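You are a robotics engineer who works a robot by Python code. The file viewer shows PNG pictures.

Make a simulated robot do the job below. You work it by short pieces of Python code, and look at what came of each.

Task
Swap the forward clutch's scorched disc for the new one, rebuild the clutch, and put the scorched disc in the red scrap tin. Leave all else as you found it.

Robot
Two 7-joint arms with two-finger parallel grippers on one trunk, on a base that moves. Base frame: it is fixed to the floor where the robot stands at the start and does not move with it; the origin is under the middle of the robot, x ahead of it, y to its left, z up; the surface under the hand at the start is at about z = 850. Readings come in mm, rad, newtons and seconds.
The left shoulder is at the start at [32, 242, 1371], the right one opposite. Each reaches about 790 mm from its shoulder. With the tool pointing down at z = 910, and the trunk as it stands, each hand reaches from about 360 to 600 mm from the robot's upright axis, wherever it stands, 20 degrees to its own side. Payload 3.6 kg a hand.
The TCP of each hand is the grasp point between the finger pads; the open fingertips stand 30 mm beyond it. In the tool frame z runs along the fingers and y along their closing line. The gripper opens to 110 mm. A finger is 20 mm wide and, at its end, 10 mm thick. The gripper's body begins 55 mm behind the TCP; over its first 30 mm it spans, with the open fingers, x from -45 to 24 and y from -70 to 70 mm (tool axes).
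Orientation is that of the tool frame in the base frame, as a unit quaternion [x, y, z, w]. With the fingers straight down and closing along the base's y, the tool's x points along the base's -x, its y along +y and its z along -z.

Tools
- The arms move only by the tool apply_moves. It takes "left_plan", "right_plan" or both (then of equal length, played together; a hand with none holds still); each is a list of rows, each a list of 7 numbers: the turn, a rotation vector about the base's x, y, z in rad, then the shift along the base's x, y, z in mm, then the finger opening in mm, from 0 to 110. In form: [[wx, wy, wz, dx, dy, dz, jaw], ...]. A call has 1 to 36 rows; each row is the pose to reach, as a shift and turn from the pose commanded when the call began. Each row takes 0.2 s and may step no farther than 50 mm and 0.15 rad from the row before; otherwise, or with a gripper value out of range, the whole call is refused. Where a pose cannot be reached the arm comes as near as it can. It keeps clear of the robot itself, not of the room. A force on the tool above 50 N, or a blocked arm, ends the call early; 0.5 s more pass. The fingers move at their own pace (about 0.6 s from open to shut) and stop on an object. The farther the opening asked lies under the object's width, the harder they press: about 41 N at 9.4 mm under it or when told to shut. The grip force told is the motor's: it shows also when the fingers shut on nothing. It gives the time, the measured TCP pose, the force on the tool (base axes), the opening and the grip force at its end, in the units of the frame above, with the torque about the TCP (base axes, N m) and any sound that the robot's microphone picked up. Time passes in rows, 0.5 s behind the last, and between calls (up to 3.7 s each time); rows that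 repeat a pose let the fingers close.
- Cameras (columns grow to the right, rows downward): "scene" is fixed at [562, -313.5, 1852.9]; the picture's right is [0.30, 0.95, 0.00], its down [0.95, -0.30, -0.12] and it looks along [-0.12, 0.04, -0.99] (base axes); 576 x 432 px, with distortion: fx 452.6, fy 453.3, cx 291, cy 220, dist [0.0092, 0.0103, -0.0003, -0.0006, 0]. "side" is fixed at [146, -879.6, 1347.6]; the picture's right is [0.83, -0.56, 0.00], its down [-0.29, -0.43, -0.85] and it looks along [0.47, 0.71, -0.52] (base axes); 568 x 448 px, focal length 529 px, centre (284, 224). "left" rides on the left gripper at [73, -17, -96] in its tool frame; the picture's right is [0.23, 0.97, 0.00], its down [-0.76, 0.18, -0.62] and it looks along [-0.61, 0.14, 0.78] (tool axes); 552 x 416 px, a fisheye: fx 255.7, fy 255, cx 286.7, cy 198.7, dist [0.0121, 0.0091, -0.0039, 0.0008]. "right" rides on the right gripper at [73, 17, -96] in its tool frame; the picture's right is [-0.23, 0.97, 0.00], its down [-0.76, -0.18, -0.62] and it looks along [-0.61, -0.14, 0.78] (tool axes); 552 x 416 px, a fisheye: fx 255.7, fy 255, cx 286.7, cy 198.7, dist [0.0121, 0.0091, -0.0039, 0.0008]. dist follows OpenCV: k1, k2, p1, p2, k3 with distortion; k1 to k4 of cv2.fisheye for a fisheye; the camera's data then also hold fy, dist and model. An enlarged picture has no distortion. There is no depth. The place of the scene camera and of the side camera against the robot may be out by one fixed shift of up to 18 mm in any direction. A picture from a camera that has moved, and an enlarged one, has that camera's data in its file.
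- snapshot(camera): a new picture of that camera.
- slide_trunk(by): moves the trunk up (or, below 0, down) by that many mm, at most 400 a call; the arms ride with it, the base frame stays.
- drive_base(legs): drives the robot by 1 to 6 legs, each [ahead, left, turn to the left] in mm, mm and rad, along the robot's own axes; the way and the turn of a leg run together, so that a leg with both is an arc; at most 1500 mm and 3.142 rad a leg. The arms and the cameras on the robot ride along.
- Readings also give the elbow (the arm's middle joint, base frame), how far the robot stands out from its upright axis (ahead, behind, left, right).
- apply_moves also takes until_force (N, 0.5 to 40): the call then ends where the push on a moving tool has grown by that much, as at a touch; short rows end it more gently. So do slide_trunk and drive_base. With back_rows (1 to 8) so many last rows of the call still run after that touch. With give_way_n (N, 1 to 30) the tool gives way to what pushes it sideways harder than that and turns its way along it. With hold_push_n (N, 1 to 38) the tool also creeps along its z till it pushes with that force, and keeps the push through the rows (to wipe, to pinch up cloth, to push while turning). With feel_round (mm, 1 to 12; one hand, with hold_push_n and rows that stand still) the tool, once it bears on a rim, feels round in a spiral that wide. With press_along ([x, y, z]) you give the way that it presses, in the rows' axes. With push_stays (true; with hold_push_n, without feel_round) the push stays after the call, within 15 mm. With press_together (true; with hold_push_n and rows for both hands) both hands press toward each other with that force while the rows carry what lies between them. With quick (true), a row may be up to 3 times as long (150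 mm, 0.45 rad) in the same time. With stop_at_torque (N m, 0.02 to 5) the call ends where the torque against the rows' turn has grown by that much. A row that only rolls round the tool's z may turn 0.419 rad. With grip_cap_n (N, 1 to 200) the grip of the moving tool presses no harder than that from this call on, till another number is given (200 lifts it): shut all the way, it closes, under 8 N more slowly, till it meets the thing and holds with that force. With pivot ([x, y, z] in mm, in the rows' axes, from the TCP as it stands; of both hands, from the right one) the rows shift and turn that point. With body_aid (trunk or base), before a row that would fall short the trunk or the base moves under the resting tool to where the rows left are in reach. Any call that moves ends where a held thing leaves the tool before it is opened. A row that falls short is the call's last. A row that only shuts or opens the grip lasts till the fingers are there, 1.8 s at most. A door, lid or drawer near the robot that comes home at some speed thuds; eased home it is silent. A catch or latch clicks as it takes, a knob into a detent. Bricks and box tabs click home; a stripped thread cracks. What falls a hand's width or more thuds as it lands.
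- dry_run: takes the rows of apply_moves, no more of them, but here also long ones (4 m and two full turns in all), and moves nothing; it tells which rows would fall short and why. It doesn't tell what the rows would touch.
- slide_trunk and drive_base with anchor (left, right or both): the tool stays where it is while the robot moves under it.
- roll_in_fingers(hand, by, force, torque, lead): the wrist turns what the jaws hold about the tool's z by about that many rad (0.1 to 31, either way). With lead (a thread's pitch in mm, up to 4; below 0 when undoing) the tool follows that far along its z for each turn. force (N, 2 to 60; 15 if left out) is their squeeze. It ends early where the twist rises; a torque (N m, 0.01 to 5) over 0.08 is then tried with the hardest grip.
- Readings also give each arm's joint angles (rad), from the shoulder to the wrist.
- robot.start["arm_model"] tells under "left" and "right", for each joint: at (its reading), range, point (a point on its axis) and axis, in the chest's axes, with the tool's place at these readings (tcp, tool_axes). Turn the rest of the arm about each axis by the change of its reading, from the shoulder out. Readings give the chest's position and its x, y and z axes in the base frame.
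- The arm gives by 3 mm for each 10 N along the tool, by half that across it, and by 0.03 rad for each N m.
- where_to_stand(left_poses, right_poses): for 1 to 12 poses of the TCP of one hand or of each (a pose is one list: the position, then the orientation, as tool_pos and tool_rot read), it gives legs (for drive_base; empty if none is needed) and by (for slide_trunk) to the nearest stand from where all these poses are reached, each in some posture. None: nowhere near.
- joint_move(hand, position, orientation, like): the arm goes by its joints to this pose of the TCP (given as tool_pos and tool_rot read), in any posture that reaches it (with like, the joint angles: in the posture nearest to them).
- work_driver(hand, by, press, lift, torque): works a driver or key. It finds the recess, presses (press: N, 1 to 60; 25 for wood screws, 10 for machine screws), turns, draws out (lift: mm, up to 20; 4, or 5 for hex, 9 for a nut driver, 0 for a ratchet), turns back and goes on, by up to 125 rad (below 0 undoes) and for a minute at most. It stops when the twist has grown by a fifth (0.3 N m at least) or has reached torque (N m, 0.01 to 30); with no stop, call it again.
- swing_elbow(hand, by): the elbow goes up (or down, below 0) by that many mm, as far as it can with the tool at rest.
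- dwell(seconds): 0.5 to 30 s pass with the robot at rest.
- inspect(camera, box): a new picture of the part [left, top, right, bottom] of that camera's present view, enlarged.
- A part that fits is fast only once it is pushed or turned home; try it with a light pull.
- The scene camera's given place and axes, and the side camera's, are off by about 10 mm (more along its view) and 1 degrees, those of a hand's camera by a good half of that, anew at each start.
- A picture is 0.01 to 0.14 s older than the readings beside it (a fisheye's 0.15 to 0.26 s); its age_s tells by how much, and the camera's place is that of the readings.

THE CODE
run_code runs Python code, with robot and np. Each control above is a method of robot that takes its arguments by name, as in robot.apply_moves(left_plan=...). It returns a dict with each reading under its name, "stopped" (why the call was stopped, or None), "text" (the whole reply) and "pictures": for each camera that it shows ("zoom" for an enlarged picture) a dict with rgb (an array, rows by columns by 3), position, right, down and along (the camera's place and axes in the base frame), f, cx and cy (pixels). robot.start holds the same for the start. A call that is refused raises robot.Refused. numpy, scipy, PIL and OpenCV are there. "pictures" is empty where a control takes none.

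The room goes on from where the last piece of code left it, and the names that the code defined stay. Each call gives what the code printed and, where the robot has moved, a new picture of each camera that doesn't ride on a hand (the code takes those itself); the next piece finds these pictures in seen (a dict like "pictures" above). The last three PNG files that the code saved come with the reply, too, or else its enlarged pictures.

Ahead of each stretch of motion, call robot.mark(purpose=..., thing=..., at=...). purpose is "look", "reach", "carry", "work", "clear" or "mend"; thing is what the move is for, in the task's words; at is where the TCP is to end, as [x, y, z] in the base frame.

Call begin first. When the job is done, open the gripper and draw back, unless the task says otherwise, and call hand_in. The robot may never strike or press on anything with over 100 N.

Request:
begin()

```text
The code runs in /workdir/runs/start0.
t: 0.0
left_tool_pos: [283.8, -23.1, 1097.5]
left_tool_rot: [0.001, 1.0, 0.0, 0.0]
left_ft_force: [-0.1, 0.1, 0.2]
left_moment: [-0.01, 0.03, 0.02]
left_finger_gap: 110.3
left_finger_force: 0.0
left_joint angles: [1.122, 0.148, -1.429, 1.995, 1.983, -2.285, 2.592]
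left_elbow: [312.8, 259.1, 1227.8]
right_tool_pos: [259.0, -320.1, 1086.3]
right_tool_rot: [0.0, 1.0, 0.0, 0.0]
right_ft_force: [0.8, 0.1, -0.2]
right_moment: [0.0, 0.02, 0.01]
right_finger_gap: 110.0
right_finger_force: 0.0
right_joint angles: [-0.051, 0.819, -0.007, 2.456, 2.815, 2.861, 2.545]
right_elbow: [41.5, -470.4, 1157.0]
trunk travel left (down, up): [-485.0, 278.0]
robot x, y, heading: [-0.3, 3.5, -0.001]
stands out: [380.0, 278.0, 322.0, 547.0]
chest position: [11.9, 0.1, 1371.4]
chest axes: [[0.9994, 0.0, -0.0332], [0.0, 1.0, 0.0002], [0.0332, -0.0002, 0.9994]]
at 0 s; pictures: scene, side
```

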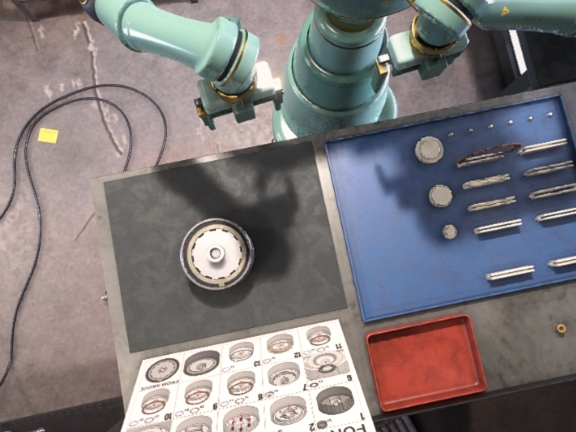

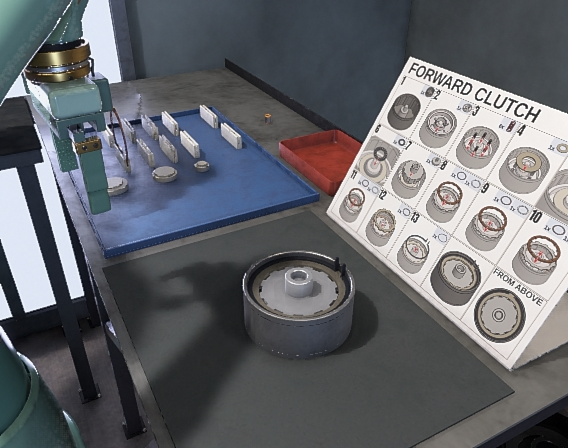

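```python
from PIL import Image
import os
def save(p,name):
    Image.fromarray(p['rgb']).save(name)
print(robot.start.keys())
r=robot.inspect(camera='side',box=[330,50,568,380]); z=r['pictures']['zoom']; print(z['rgb'].shape); save(z,'a.png')
print(r['text'])
r=robot.inspect(camera='side',box=[225,230,375,370]); z=r['pictures']['zoom']; save(z,'b.png')
r=robot.inspect(camera='scene',box=[165,205,270,305]); z=r['pictures']['zoom']; save(z,'c.png')
```

```text
dict_keys(['stopped', 'text', 't', 'left_tool_pos', 'left_tool_rot', 'left_ft_force', 'left_moment', 'left_finger_gap', 'left_finger_force', 'left_joint angles', 'left_elbow', 'right_tool_pos', 'right_tool_rot', 'right_ft_force', 'right_moment', 'right_finger_gap', 'right_finger_force', 'right_joint angles', 'right_elbow', 'trunk travel left (down, up)', 'robot x, y, heading', 'stands out', 'chest position', 'chest axes', 'pictures', 'arm_model'])
(448, 568, 3)
1.36 times; it has an f, cx and cy of its own
at 0 s; pictures: a.png, b.png, c.png
```

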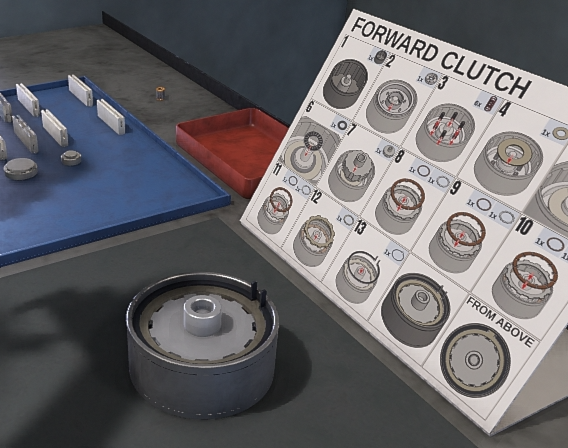

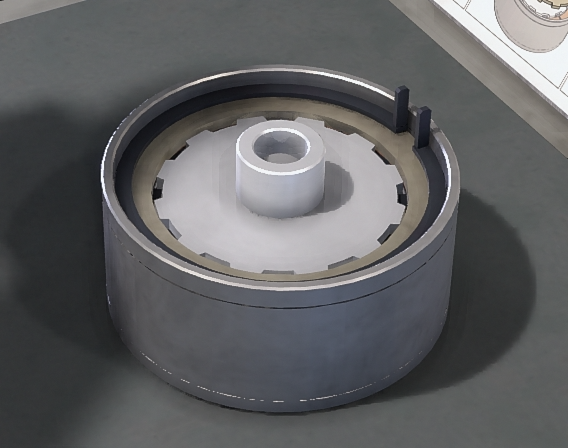

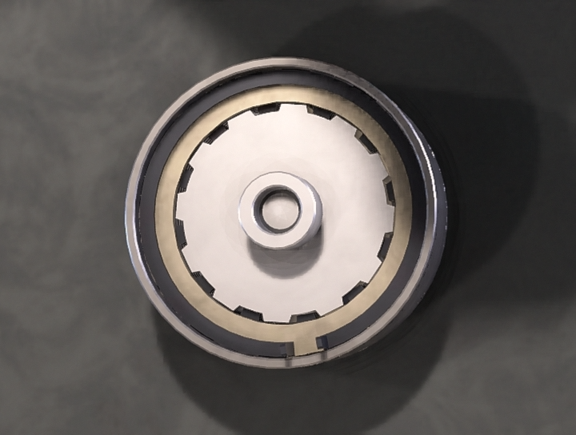

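```python
def zoom(cam,box,name=None):
    r=robot.inspect(camera=cam,box=box); z=r['pictures']['zoom']
    if name: save(z,name)
    return z
zoom('side',[375,70,475,170],'a.png')
zoom('side',[455,100,568,230],'b.png')
zoom('side',[335,125,435,235],'c.png')
```

```text
at 0 s; pictures: a.png, b.png, c.png
```

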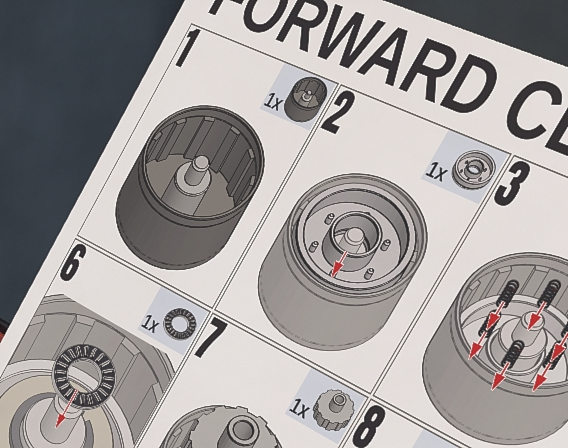

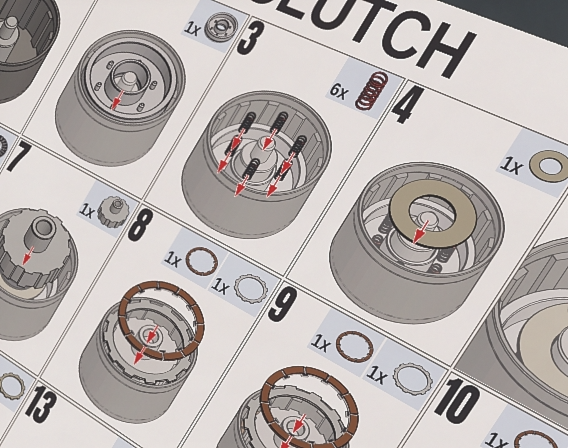

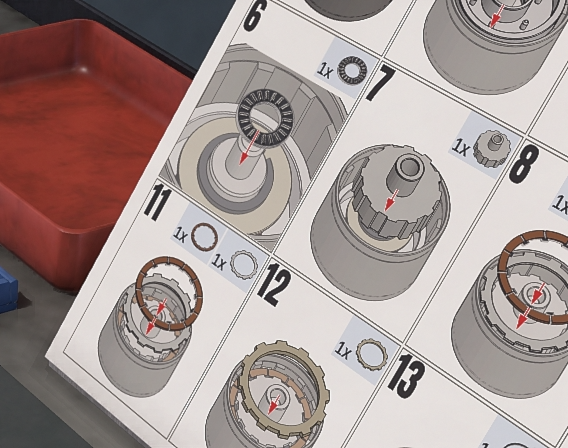

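```python
zoom('side',[420,165,520,265],'a.png')
zoom('side',[360,195,460,295],'b.png')
zoom('side',[430,235,560,355],'c.png')
```

```text
at 0 s; pictures: a.png, b.png, c.png
```

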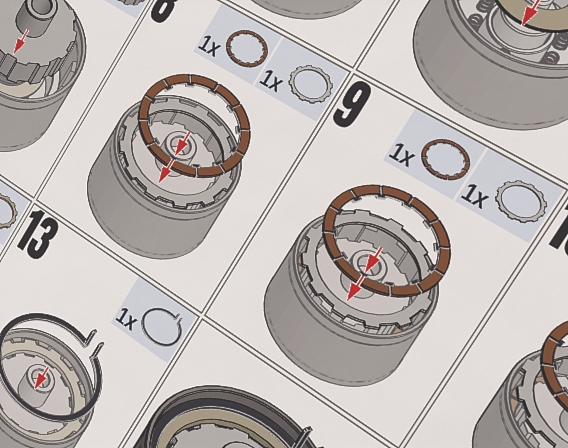

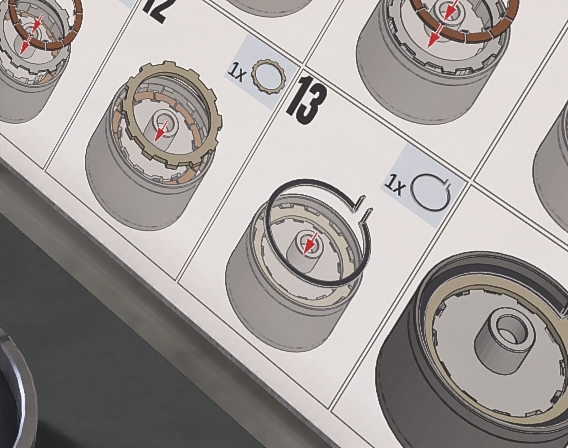

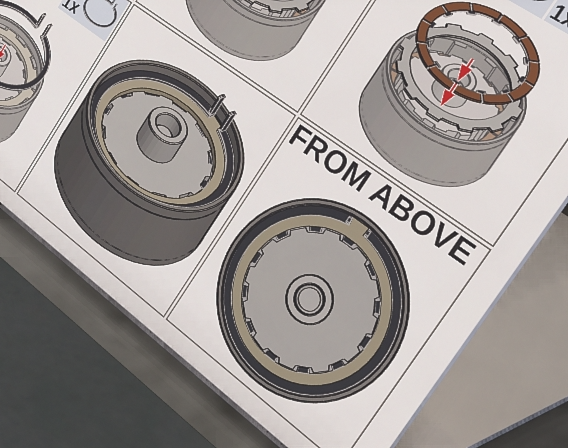

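```python
zoom('side',[85,85,255,215],'a.png')
zoom('scene',[400,95,576,300],'b.png')
zoom('scene',[445,120,545,200],'c.png')
```

```text
at 0 s; pictures: a.png, b.png, c.png
```

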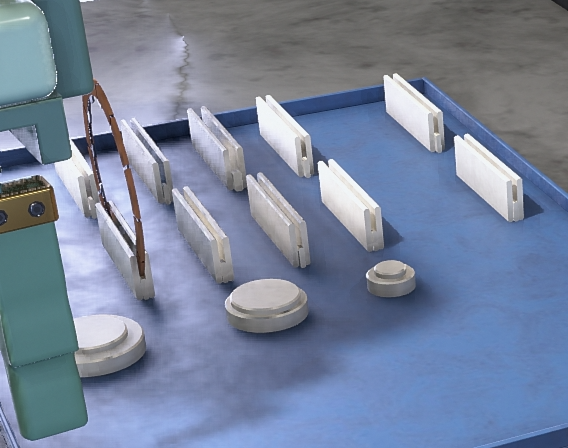

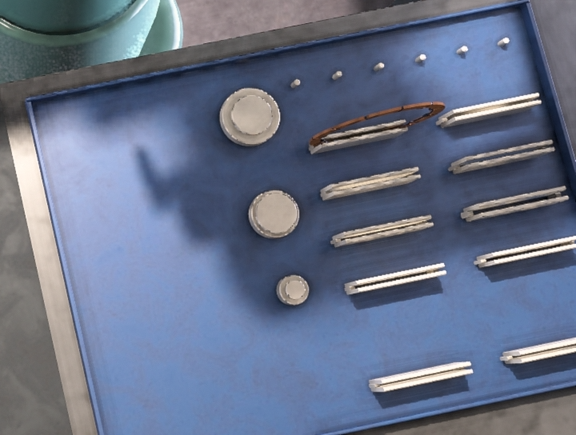

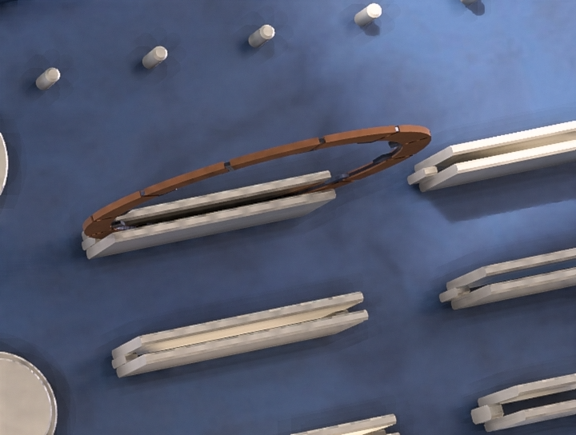

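```python
L=robot.snapshot(camera='left')['pictures']['left']; save(L,'a.png')
R_=robot.snapshot(camera='right')['pictures']['right']; save(R_,'b.png')
for p in (L,R_,robot.start['pictures']['scene'],robot.start['pictures']['side']):
    print({k:v for k,v in p.items() if k!='rgb'})
z=zoom('scene',[175,215,260,295],'c.png')
print({k:v for k,v in z.items() if k!='rgb'})
print(robot.start['arm_model'])
```

```text
{'position': array([ 211.5,  -40.6, 1192. ]), 'right': array([-2.257e-01,  9.741e-01, -5.000e-04]), 'down': array([0.7614, 0.1767, 0.6236]), 'along': array([ 0.6076,  0.1405, -0.7817]), 'f': 255.7, 'cx': 286.7, 'cy': 198.7, 'fy': 255.0, 'dist': array([ 0.0121,  0.0091, -0.0039,  0.0008]), 'model': 'fisheye', 'age_s': 0.21}
{'position': array([ 187.3, -301.7, 1181.5]), 'right': array([0.2272, 0.9738, 0.0016]), 'down': array([ 0.7606, -0.1784,  0.6242]), 'along': array([ 0.6082, -0.1406, -0.7813]), 'f': 255.7, 'cx': 286.7, 'cy': 198.7, 'fy': 255.0, 'dist': array([ 0.0121,  0.0091, -0.0039,  0.0008]), 'model': 'fisheye', 'age_s': 0.17}
{'position': array([ 562. , -313.5, 1852.9]), 'right': array([0.2985, 0.9544, 0.    ]), 'down': array([ 0.9474, -0.2963, -0.1208]), 'along': array([-0.1153,  0.0361, -0.9927]), 'f': 452.6, 'cx': 291.0, 'cy': 220.0, 'fy': 453.3, 'dist': array([ 0.0092,  0.0103, -0.0003, -0.0006,  0.    ]), 'model': 'radial', 'age_s': 0.102}
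{'position': array([ 146. , -879.6, 1347.6]), 'right': array([ 0.8311, -0.5561,  0.    ]), 'down': array([-0.2906, -0.4342, -0.8527]), 'along': array([ 0.4742,  0.7086, -0.5225]), 'f': 529.4, 'cx': 284.0, 'cy': 224.0, 'age_s': 0.092}
{'position': array([ 562. , -313.5, 1852.9]), 'right': array([0.2985, 0.9544, 0.    ]), 'down': array([ 0.9474, -0.2963, -0.1208]), 'along': array([-0.1153,  0.0361, -0.9927]), 'f': 2466.3, 'cx': 688.1, 'cy': 27.3, 'age_s': 0.102}
{'left': {'at': [1.1226, 0.14748, -1.42925, 1.99474, 1.98357, -2.28429, 2.59146], 'range': [[-1.15192, 2.96706], [-0.40143, 2.56563], [-2.56563, 2.56563], [0.03491, 2.51327], [-2.86234, 2.86234], [-2.86234, 2.86234], [-3.00197, 3.00197]], 'point': [[19.6, 173.9, 0.2], [19.6, 241.9, 0.2], [103.0, 255.7, -39.9], [303.4, 259.2, -131.6], [311.7, 163.6, -120.5], [274.2, -23.1, -74.6], [276.0, -23.1, -129.5]], 'axis': [[0.0, -1.0, 0.0002], [0.433, 0.0001, 0.9014], [-0.8916, -0.147, 0.4283], [-0.41, -0.1396, -0.9013], [0.1915, 0.953, -0.2348], [-0.4691, 0.7384, 0.4844], [-0.0334, 0.0005, 0.9994]], 'slides': [False, False, False, False, False, False, False], 'tcp': [280.6, -23.2, -264.5], 'tool_axes': [[-0.9994, 0.0, -0.0334], [0.0, 1.0, -0.0005], [0.0334, -0.0005, -0.9994]]}, 'right': {'at': [-0.05149, 0.81821, -0.00628, 2.45533, 2.81487, 2.86007, 2.54556], 'range': [[-1.15192, 2.96706], [-0.40143, 2.56563], [-2.56563, 2.56563], [0.03491, 2.51327], [-2.86234, 2.86234], [-2.86234, 2.86234], [-3.00197, 3.00197]], 'point': [[19.6, -173.5, 0.3], [19.6, -241.5, 0.3], [16.3, -309.8, -63.6], [37.8, -469.1, -214.3], [120.5, -430.2, -182.8], [249.7, -319.1, -86.3], [251.5, -319.1, -141.2]], 'axis': [[0.0, -1.0, 0.0002], [-0.9987, 0.0, 0.0511], [-0.0349, -0.73, -0.6825], [0.0436, -0.6834, 0.7287], [0.6597, 0.5675, 0.4927], [0.5027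, 0.7167, -0.4834], [0.0336, 0.0002, -0.9994]], 'slides': [False, False, False, False, False, False, False], 'tcp': [256.1, -319.1, -276.2], 'tool_axes': [[-0.9994, 0.0001, -0.0336], [0.0001, 1.0, 0.0002], [0.0336, 0.0002, -0.9994]]}}
at 0 s; pictures: a.png, b.png, c.png
```

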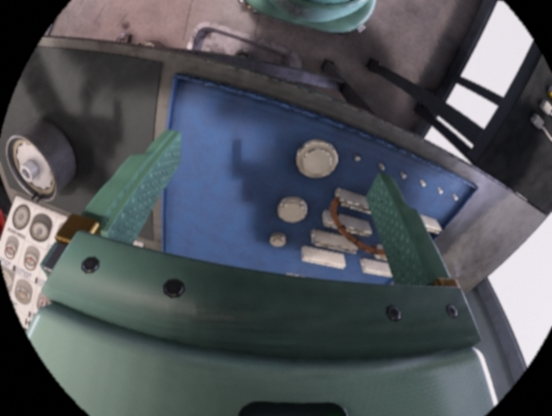

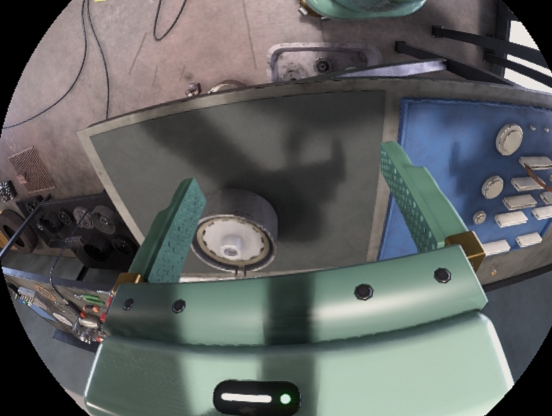

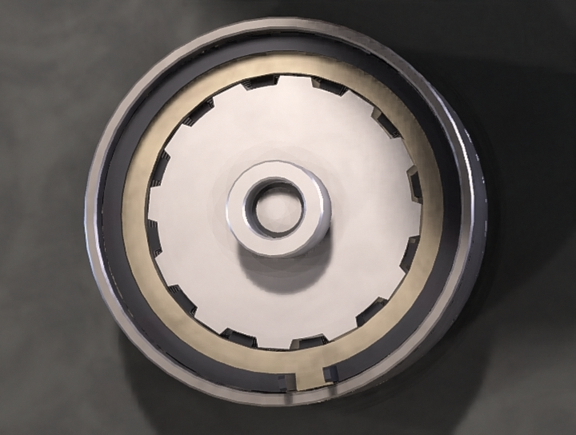

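```python
import cv2
from scipy.spatial.transform import Rotation as Rot
from scipy.optimize import least_squares
def camR(p): return np.array([p['right'],p['down'],p['along']],float)
def proj(p,X):
    X=np.atleast_2d(np.array(X,float)); c=(X-p['position'])@camR(p).T
    fx=p['f']; fy=p.get('fy',fx); m=p.get('model')
    x=c[:,0]/c[:,2]; y=c[:,1]/c[:,2]
    if m=='fisheye':
        r=np.hypot(c[:,0],c[:,1]); th=np.arctan2(r,c[:,2]); k=p['dist']
        td=th*(1+k[0]*th**2+k[1]*th**4+k[2]*th**6+k[3]*th**8)
        x=c[:,0]/np.maximum(r,1e-9)*td; y=c[:,1]/np.maximum(r,1e-9)*td
    elif m=='radial':
        k1,k2,p1,p2,k3=p['dist']; r2=x*x+y*y; s=1+k1*r2+k2*r2**2+k3*r2**3
        x,y=x*s+2*p1*x*y+p2*(r2+2*x*x), y*s+p1*(r2+2*y*y)+2*p2*x*y
    return np.c_[fx*x+p['cx'],fy*y+p['cy']]
def ray(p,uv):
    fx=p['f']; fy=p.get('fy',fx); m=p.get('model')
    K=np.array([[fx,0,p['cx']],[0,fy,p['cy']],[0,0,1.]])
    u=np.array(uv,float).reshape(1,1,2)
    if m=='fisheye': n=cv2.fisheye.undistortPoints(u,K,np.array(p['dist'],float))[0,0]
    elif m=='radial': n=cv2.undistortPoints(u,K,np.array(p['dist'],float))[0,0]
    else: n=np.array([(uv[0]-p['cx'])/fx,(uv[1]-p['cy'])/fy])
    d=camR(p).T@np.array([n[0],n[1],1.]); return np.array(p['position'],float),d/np.linalg.norm(d)
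def onz(p,uv,z):
    o,d=ray(p,uv); return o+d*(z-o[2])/d[2]
def tri(obs):
    A=np.zeros((3,3));b=np.zeros(3);rs=[]
    for p,uv in obs:
        o,d=ray(p,uv);M=np.eye(3)-np.outer(d,d);A+=M;b+=M@o;rs.append((o,M))
    X=np.linalg.solve(A,b); return X,[round(float(np.linalg.norm(M@(X-o))),1) for o,M in rs]
def big(p,name,s=2):
    im=Image.fromarray(p['rgb']); im.resize((im.width*s,im.height*s),Image.LANCZOS).save(name)
Zs=zoom('scene',[175,215,260,295]); Zd=zoom('side',[240,245,360,365]); Zr=zoom('right',[180,180,290,290])
big(Zs,'a.png');big(Zd,'b.png');big(Zr,'c.png')
for p in (Zd,Zr): print({k:v for k,v in p.items() if k!='rgb'})
```

```text
{'position': array([ 146. , -879.6, 1347.6]), 'right': array([ 0.8311, -0.5561,  0.    ]), 'down': array([-0.2906, -0.4342, -0.8527]), 'along': array([ 0.4742,  0.7086, -0.5225]), 'f': 1976.3, 'cx': 224.3, 'cy': -78.4, 'age_s': 0.092}
{'position': array([ 187.3, -301.7, 1181.5]), 'right': array([0.2272, 0.9738, 0.0016]), 'down': array([ 0.7606, -0.1784,  0.6242]), 'along': array([ 0.6082, -0.1406, -0.7813]), 'f': 1159.5, 'cx': 536.3, 'cy': 91.1, 'age_s': 0.17}
at 0 s; pictures: a.png, b.png, c.png
```

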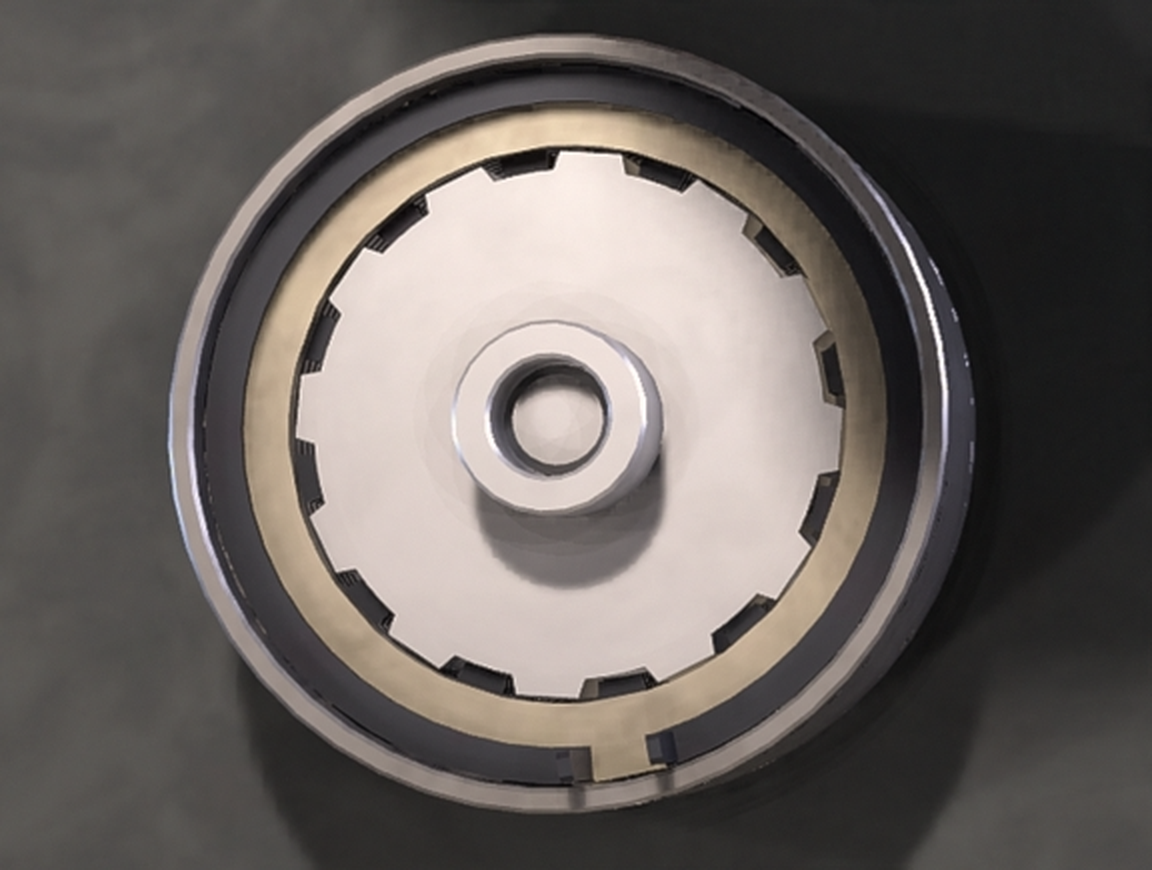

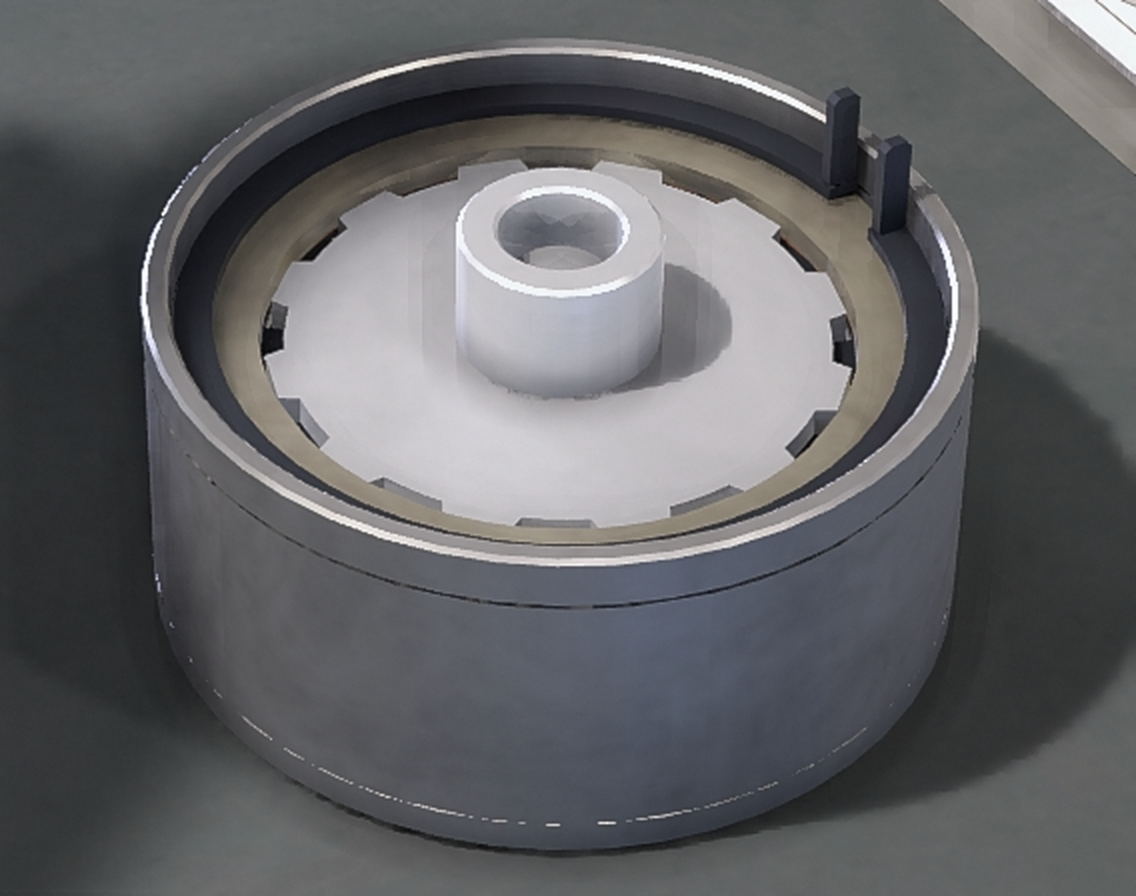

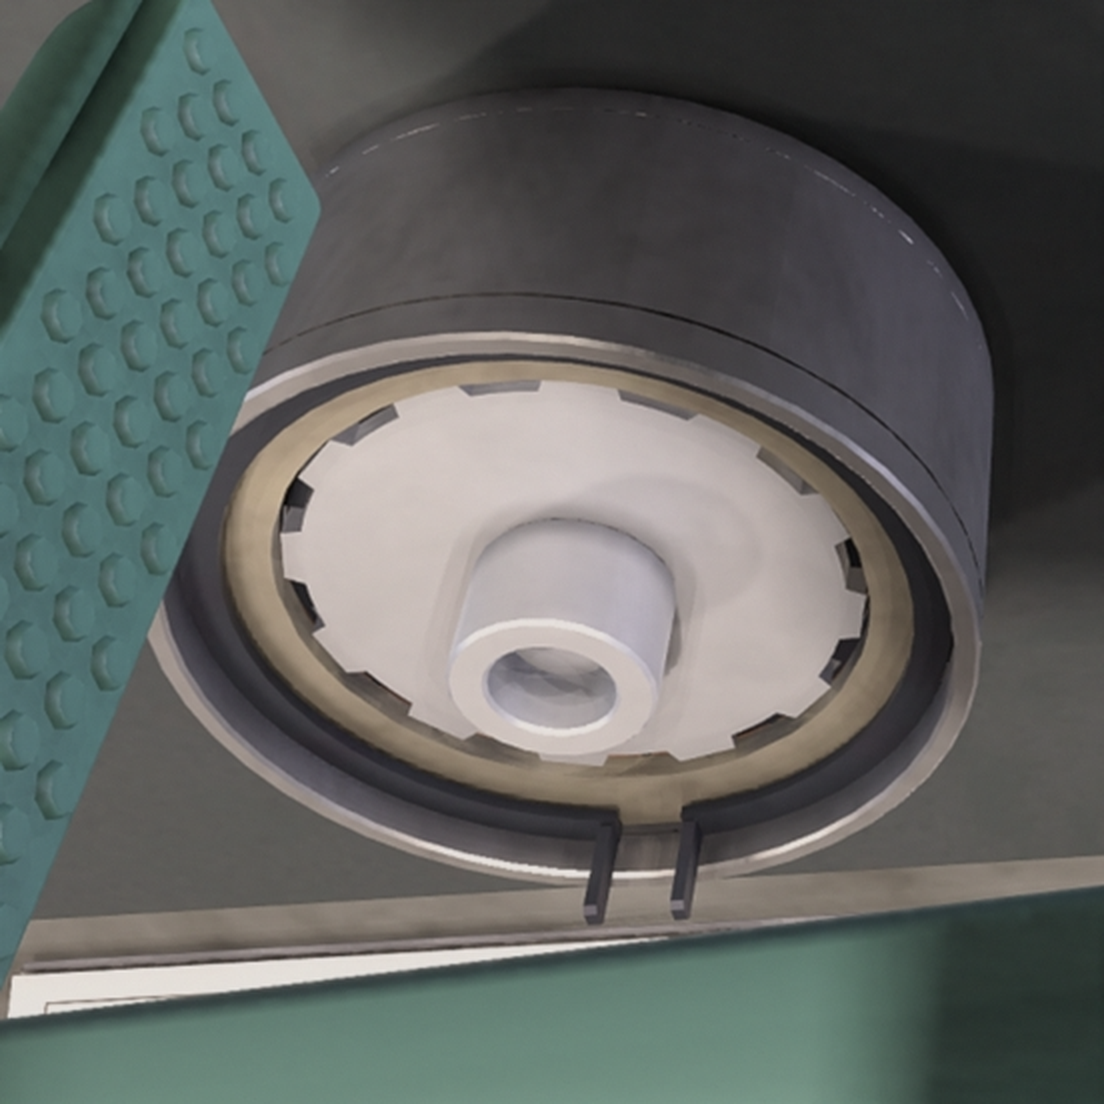

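```python
def h(u,v,s=2): return ((u+0.5)/s-0.5,(v+0.5)/s-0.5)
pts={'boss':[(548,416),(561,229),(552,688)],'earR':[(563,765),(894,141),(594,912)],'earL':[(655,748),(842,92),(681,908)]}
for k,v in pts.items():
    o=[(Zs,h(*v[0])),(Zd,h(*v[1])),(Zr,h(*v[2]))]
    print(k,tri(o),'|',tri(o[:2]),tri(o[1:]),tri([o[0],o[2]]))
def fitc(P):
    P=np.array(P)[:,:2];A=np.c_[2*P,np.ones(len(P))];s=np.linalg.lstsq(A,(P**2).sum(1),rcond=None)[0]
    r=np.sqrt(s[2]+s[0]**2+s[1]**2);return s[:2].round(1),round(r,2),(np.hypot(*(P-s[:2]).T)-r).round(1)
for z in (910,920):
    print(z,'rim scene',fitc([onz(Zs,h(*u),z) for u in [(168,430),(560,33),(560,812),(946,420),(285,150),(280,700)]]))
    print('tan in',fitc([onz(Zs,h(*u),z-8) for u in [(290,430),(575,147),(570,702),(846,420)]]))
    print('snap in',fitc([onz(Zs,h(*u),z-6) for u in [(244,430),(570,101),(540,747),(887,420)]]))
    print('boss',fitc([onz(Zs,h(*u),z+12) for u in [(451,416),(548,320),(548,513),(645,416)]]))
```

```text
boss (array([ 465.72112738, -447.2802599 ,  938.09064348]), [8.4, 6.9, 7.1]) | (array([ 468.92257738, -443.08208285,  937.77327837]), [6.4, 6.4]) (array([ 455.78979982, -448.50913161,  944.50594511]), [2.1, 2.1]) (array([ 471.44611118, -452.80595627,  928.4445149 ]), [4.9, 4.9])
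earR (array([ 527.40546113, -461.89649414,  939.14592783]), [9.1, 8.0, 8.5]) | (array([ 531.11458186, -457.29492604,  940.11599701]), [6.9, 6.9]) (array([ 515.09156459, -463.00085238,  946.00806395]), [3.4, 3.4]) (array([ 534.39038702, -468.55468277,  928.16660029]), [5.2, 5.2])
earL (array([ 529.29043141, -445.44258617,  939.37327789]), [9.3, 8.2, 8.9]) | (array([ 533.07834366, -440.37596221,  939.95128494]), [7.0, 7.0]) (array([ 516.27861371, -447.28030467,  946.74318627]), [3.3, 3.3]) (array([ 536.51064659, -451.76974944,  928.46663341]), [5.6, 5.6])
910 rim scene (array([ 472.5, -449.3]), np.float64(74.19), array([ 0.1, -0. ,  0.1, -0. , -0. , -0.1]))
tan in (array([ 473.1, -448.7]), np.float64(53.41), array([ 0.1, -0.1, -0.1,  0.1]))
snap in (array([ 473. , -448.8]), np.float64(61.86), array([-0.1,  0.1,  0.1, -0.1]))
boss (array([ 472.7, -449.1]), np.float64(18.22), array([ 0.1, -0.1, -0.1,  0.1]))
920 rim scene (array([ 473.5, -447.9]), np.float64(73.41), array([ 0.1, -0. ,  0.1, -0. , -0. , -0.1]))
tan in (array([ 474. , -447.3]), np.float64(52.84), array([ 0.1, -0.1, -0.1,  0.1]))
snap in (array([ 473.9, -447.4]), np.float64(61.2), array([-0.1,  0.1,  0.1, -0.1]))
boss (array([ 473.7, -447.7]), np.float64(18.02), array([ 0.1, -0.1, -0.1,  0.1]))
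at 0 s; pictures: none, as the robot has not moved
```

```python
Zf=zoom('side',[40,110,140,220]); big(Zf,'a.png')
Zg=zoom('scene',[185,55,295,140]); big(Zg,'b.png')
Zn=zoom('left',[315,175,405,275]); big(Zn,'c.png')
```

```text
at 0 s; pictures: a.png, b.png, c.png
```

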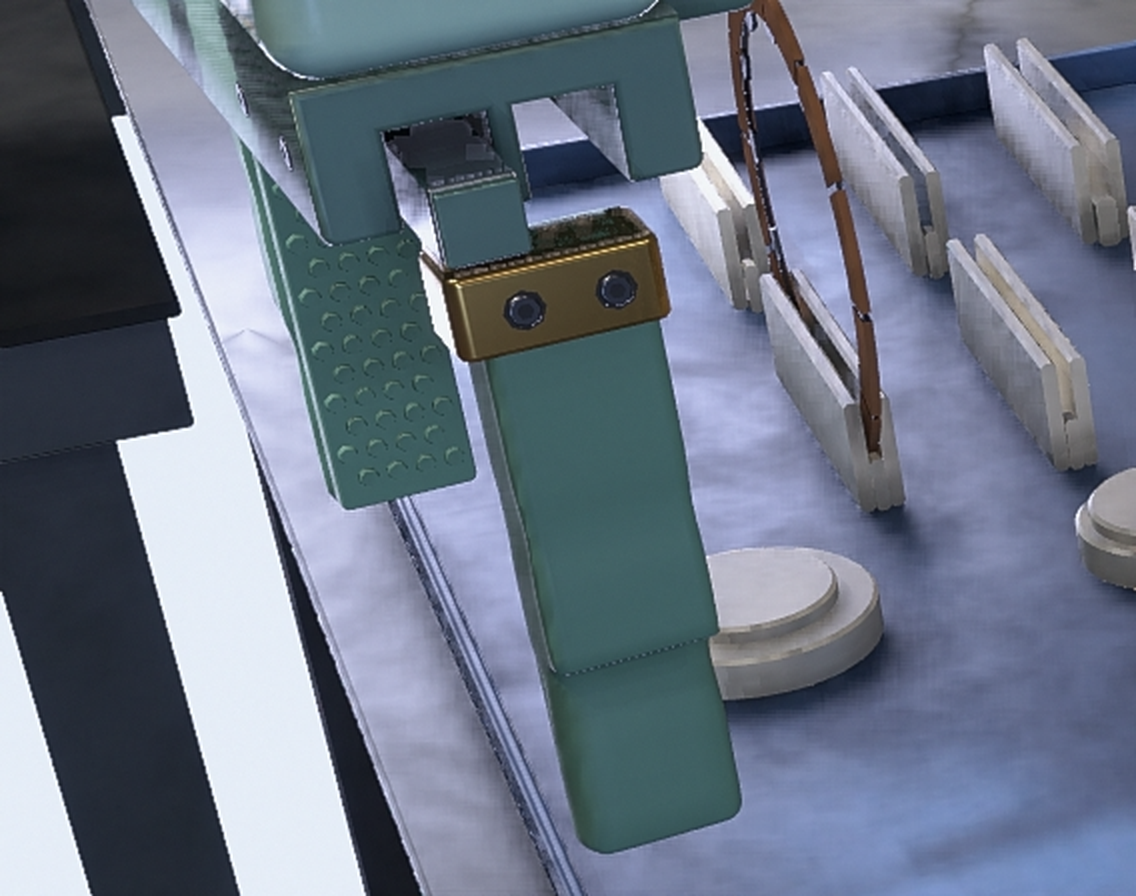

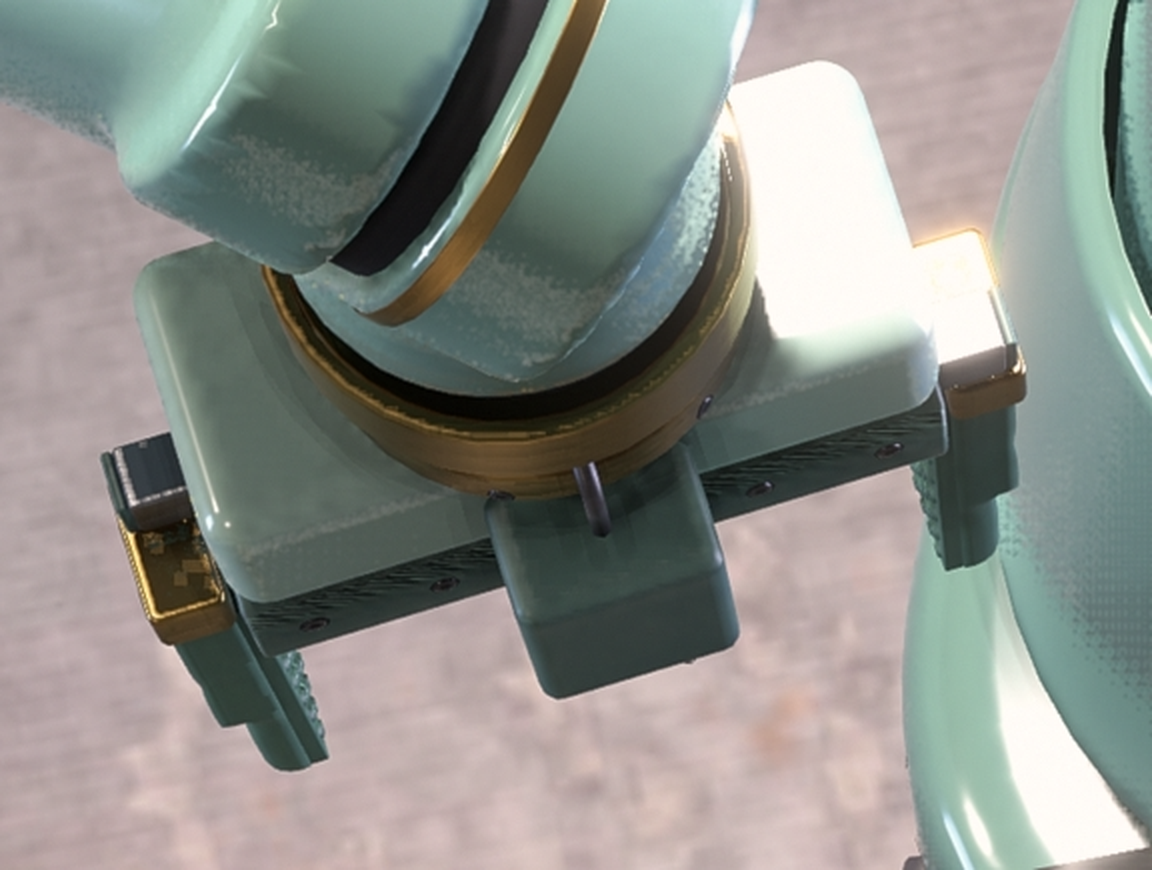

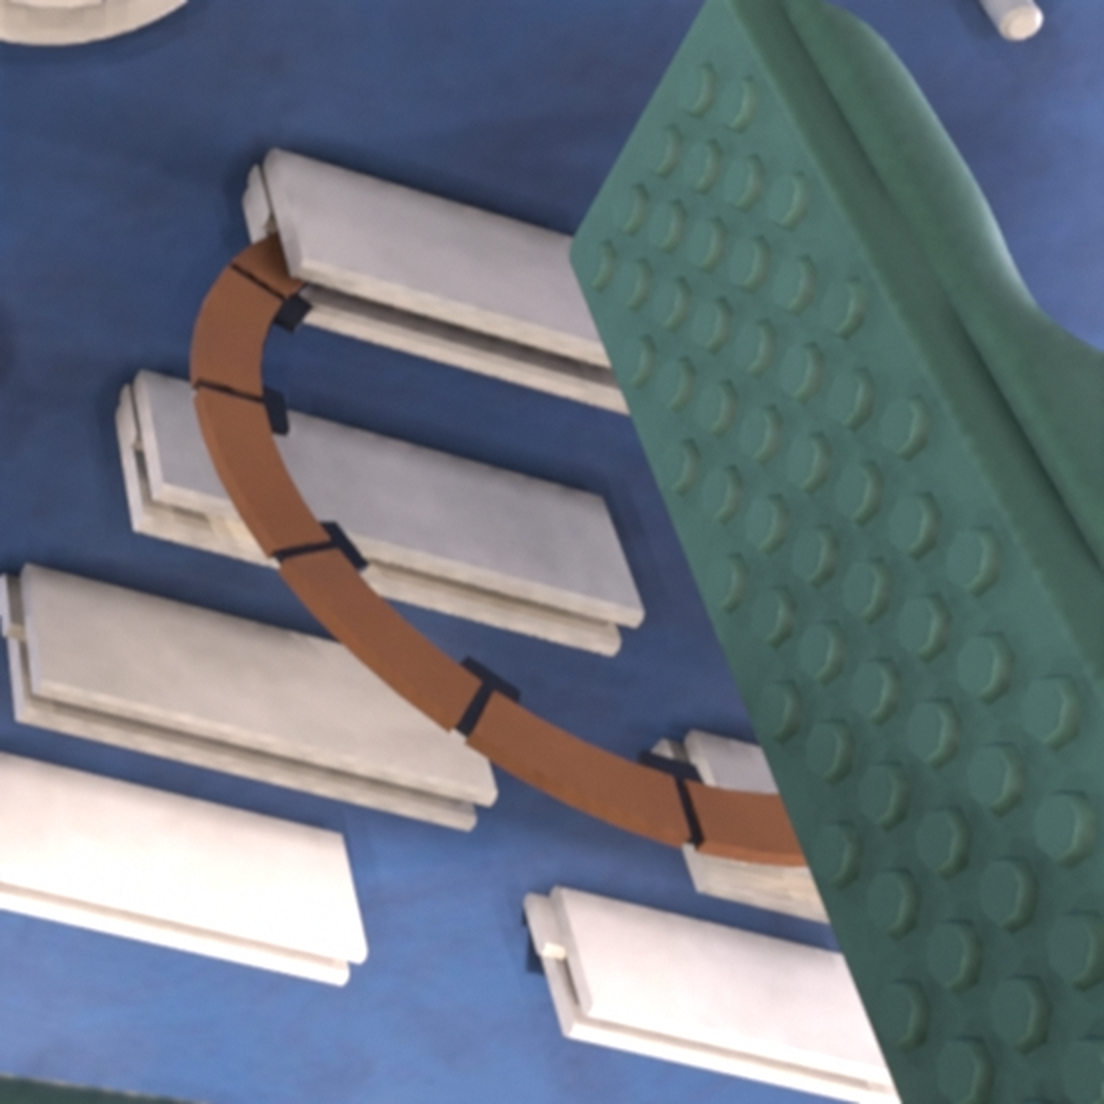

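```python
s=robot.start
for k in ('left_tool_pos','left_tool_rot','right_tool_pos','right_tool_rot'): print(k,repr(s[k]))
r=robot.snapshot(camera='right'); print(r.keys()); print(r['text'])
Rf1=zoom('right',[140,160,240,260]); Rf2=zoom('right',[355,125,455,225])
Lf1=zoom('left',[120,110,220,210]); Lf2=zoom('left',[345,150,445,250])
def pair(ps,name,s=1):
    ims=[Image.fromarray(p['rgb']) for p in ps]
    ims=[i.resize((int(i.width*s),int(i.height*s)),Image.LANCZOS) for i in ims]
    W=sum(i.width for i in ims);H=max(i.height for i in ims);o=Image.new('RGB',(W,H));x=0
    for i in ims:o.paste(i,(x,0));x+=i.width
    o.save(name)
pair([Rf1,Rf2],'a.png');pair([Lf1,Lf2],'b.png'); print(Rf1['rgb'].shape)
```

```text
left_tool_pos [283.8, -23.1, 1097.5]
left_tool_rot [0.001, 1.0, 0.0, 0.0]
right_tool_pos [259.0, -320.1, 1086.3]
right_tool_rot [0.0, 1.0, 0.0, 0.0]
dict_keys(['stopped', 'text', 'taken', 'pictures'])
taken
(552, 552, 3)
at 0 s; pictures: a.png, b.png
```

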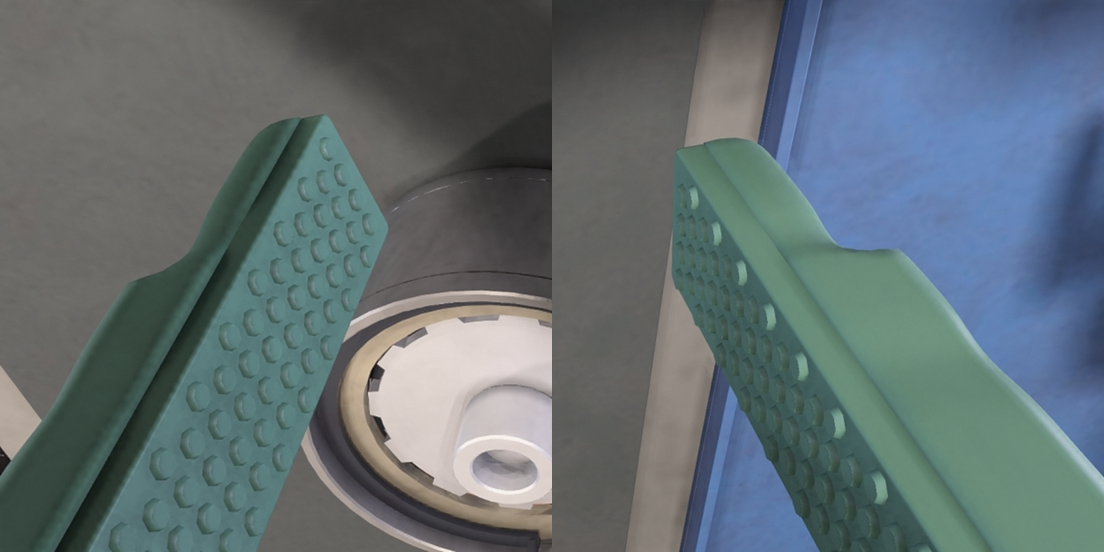

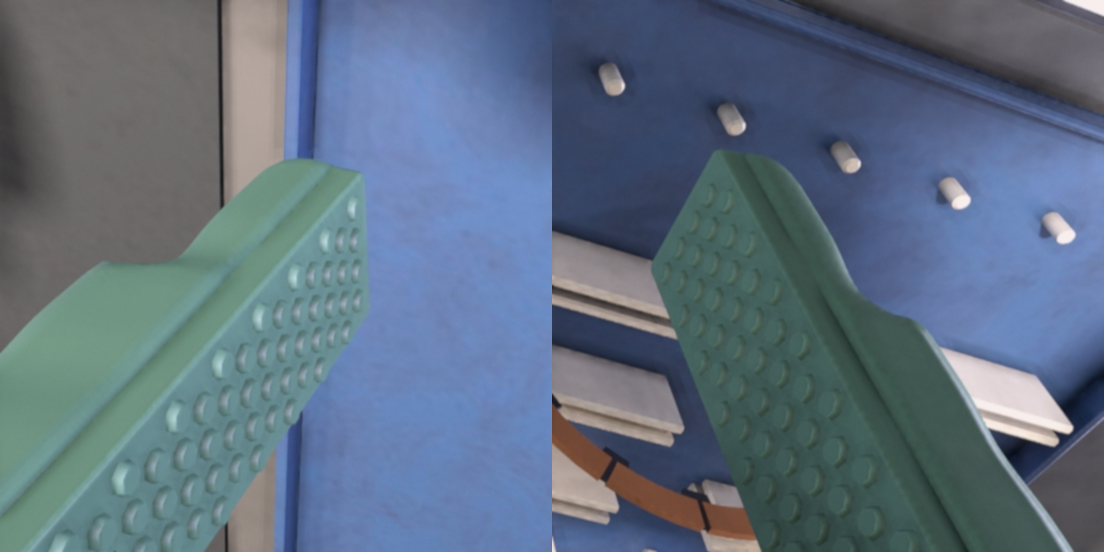

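```python
def T(r,hand): return np.array(r[hand+'_tool_pos'],float),Rot.from_quat(r[hand+'_tool_rot']).as_matrix()
for hand,P1,P2,u in (('right',Rf1,Rf2,[(326,114),(388,228),(124,151),(121,286)]),('left',Lf1,Lf2,[(363,173),(370,312),(168,150),(99,265)])):
    p,Rm=T(s,hand)
    print(hand,'cam in tool',Rm.T@(P1['position']-p),(camR(P1)@Rm).round(4))
    for (x,y),P,uv in zip([(10,-55),(-10,-55),(10,55),(-10,55)],[P1,P1,P2,P2],u):
        X=p+Rm@np.array([x,y,30.]); o,d=ray(P,uv); ot=Rm.T@(o-p); dt=Rm.T@d
        print(proj(P,X).round(1),uv,'on y plane',(ot+dt*(y-ot[1])/dt[1]).round(1),'on z=30',(ot+dt*(30-ot[2])/dt[2]).round(1))
p,Rm=T(s,'right')
for x in (10,-10):
    for y in (-65,-55,55):
        print(x,y,proj(Zf,p+Rm@np.array([x,y,30.]))*2,proj(Zg,p+Rm@np.array([x,y,30.]))*2)
```

```text
right cam in tool [ 71.7  18.4 -95.2] [[-0.2272  0.9738 -0.0016]
 [-0.7606 -0.1784 -0.6242]
 [-0.6082 -0.1406  0.7813]]
[[304.7  69.4]] (326, 114) on y plane [  3.7 -55.   29.3] on z=30 [  3.3 -55.4  30. ]
[[374.1 193.5]] (388, 228) on y plane [-15.2 -55.   28.8] on z=30 [-16.  -55.7  30. ]
[[112.7  87.7]] (124, 151) on y plane [ 3.7 55.  25.3] on z=30 [ 1.1 56.4 30. ]
[[112.1 228. ]] (121, 286) on y plane [-16.7  55.   25.9] on z=30 [-19.7  56.2  30. ]
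left cam in tool [ 72.26485544 -17.64456486 -94.5       ] [[ 2.276e-01  9.736e-01  5.000e-04]
 [-7.610e-01  1.782e-01 -6.236e-01]
 [-6.073e-01  1.417e-01  7.817e-01]]
[[423.9 172.8]] (363, 173) on y plane [ 18.8 -55.    9.6] on z=30 [  8.3 -62.3  30. ]
[[425.1 310.6]] (370, 312) on y plane [  1.8 -55.    9.7] on z=30 [-11.9 -62.3  30. ]
[[178.6 134. ]] (168, 150) on y plane [ 7.3 55.  30.3] on z=30 [ 7.5 54.8 30. ]
[[111.7 254. ]] (99, 265) on y plane [-13.3  55.   31.5] on z=30 [-12.2  54.1  30. ]
10 -65 [[667.36857096 957.90423492]] [[185.78059744 679.34654333]]
10 -55 [[643.22552708 924.01295368]] [[240.04766854 663.06578743]]
10 55 [[413.13185424 601.0143535 ]] [[833.86468169 484.91373967]]
-10 -65 [[820.17623396 912.73292547]] [[217.02263543 783.800802  ]]
-10 -55 [[794.53003324 879.97102228]] [[271.42816621 767.42853766]]
-10 55 [[549.5572811  567.02901275]] [[866.75154212 588.27778706]]
at 0 s; pictures: none, as the robot has not moved
```

```python
A1=zoom('scene',[405,120,525,250]); A2=zoom('left',[260,130,380,260]); A3=zoom('right',[460,110,552,235])
big(A1,'a.png');big(A2,'b.png');big(A3,'c.png')
```

```text
at 0 s; pictures: a.png, b.png, c.png
```

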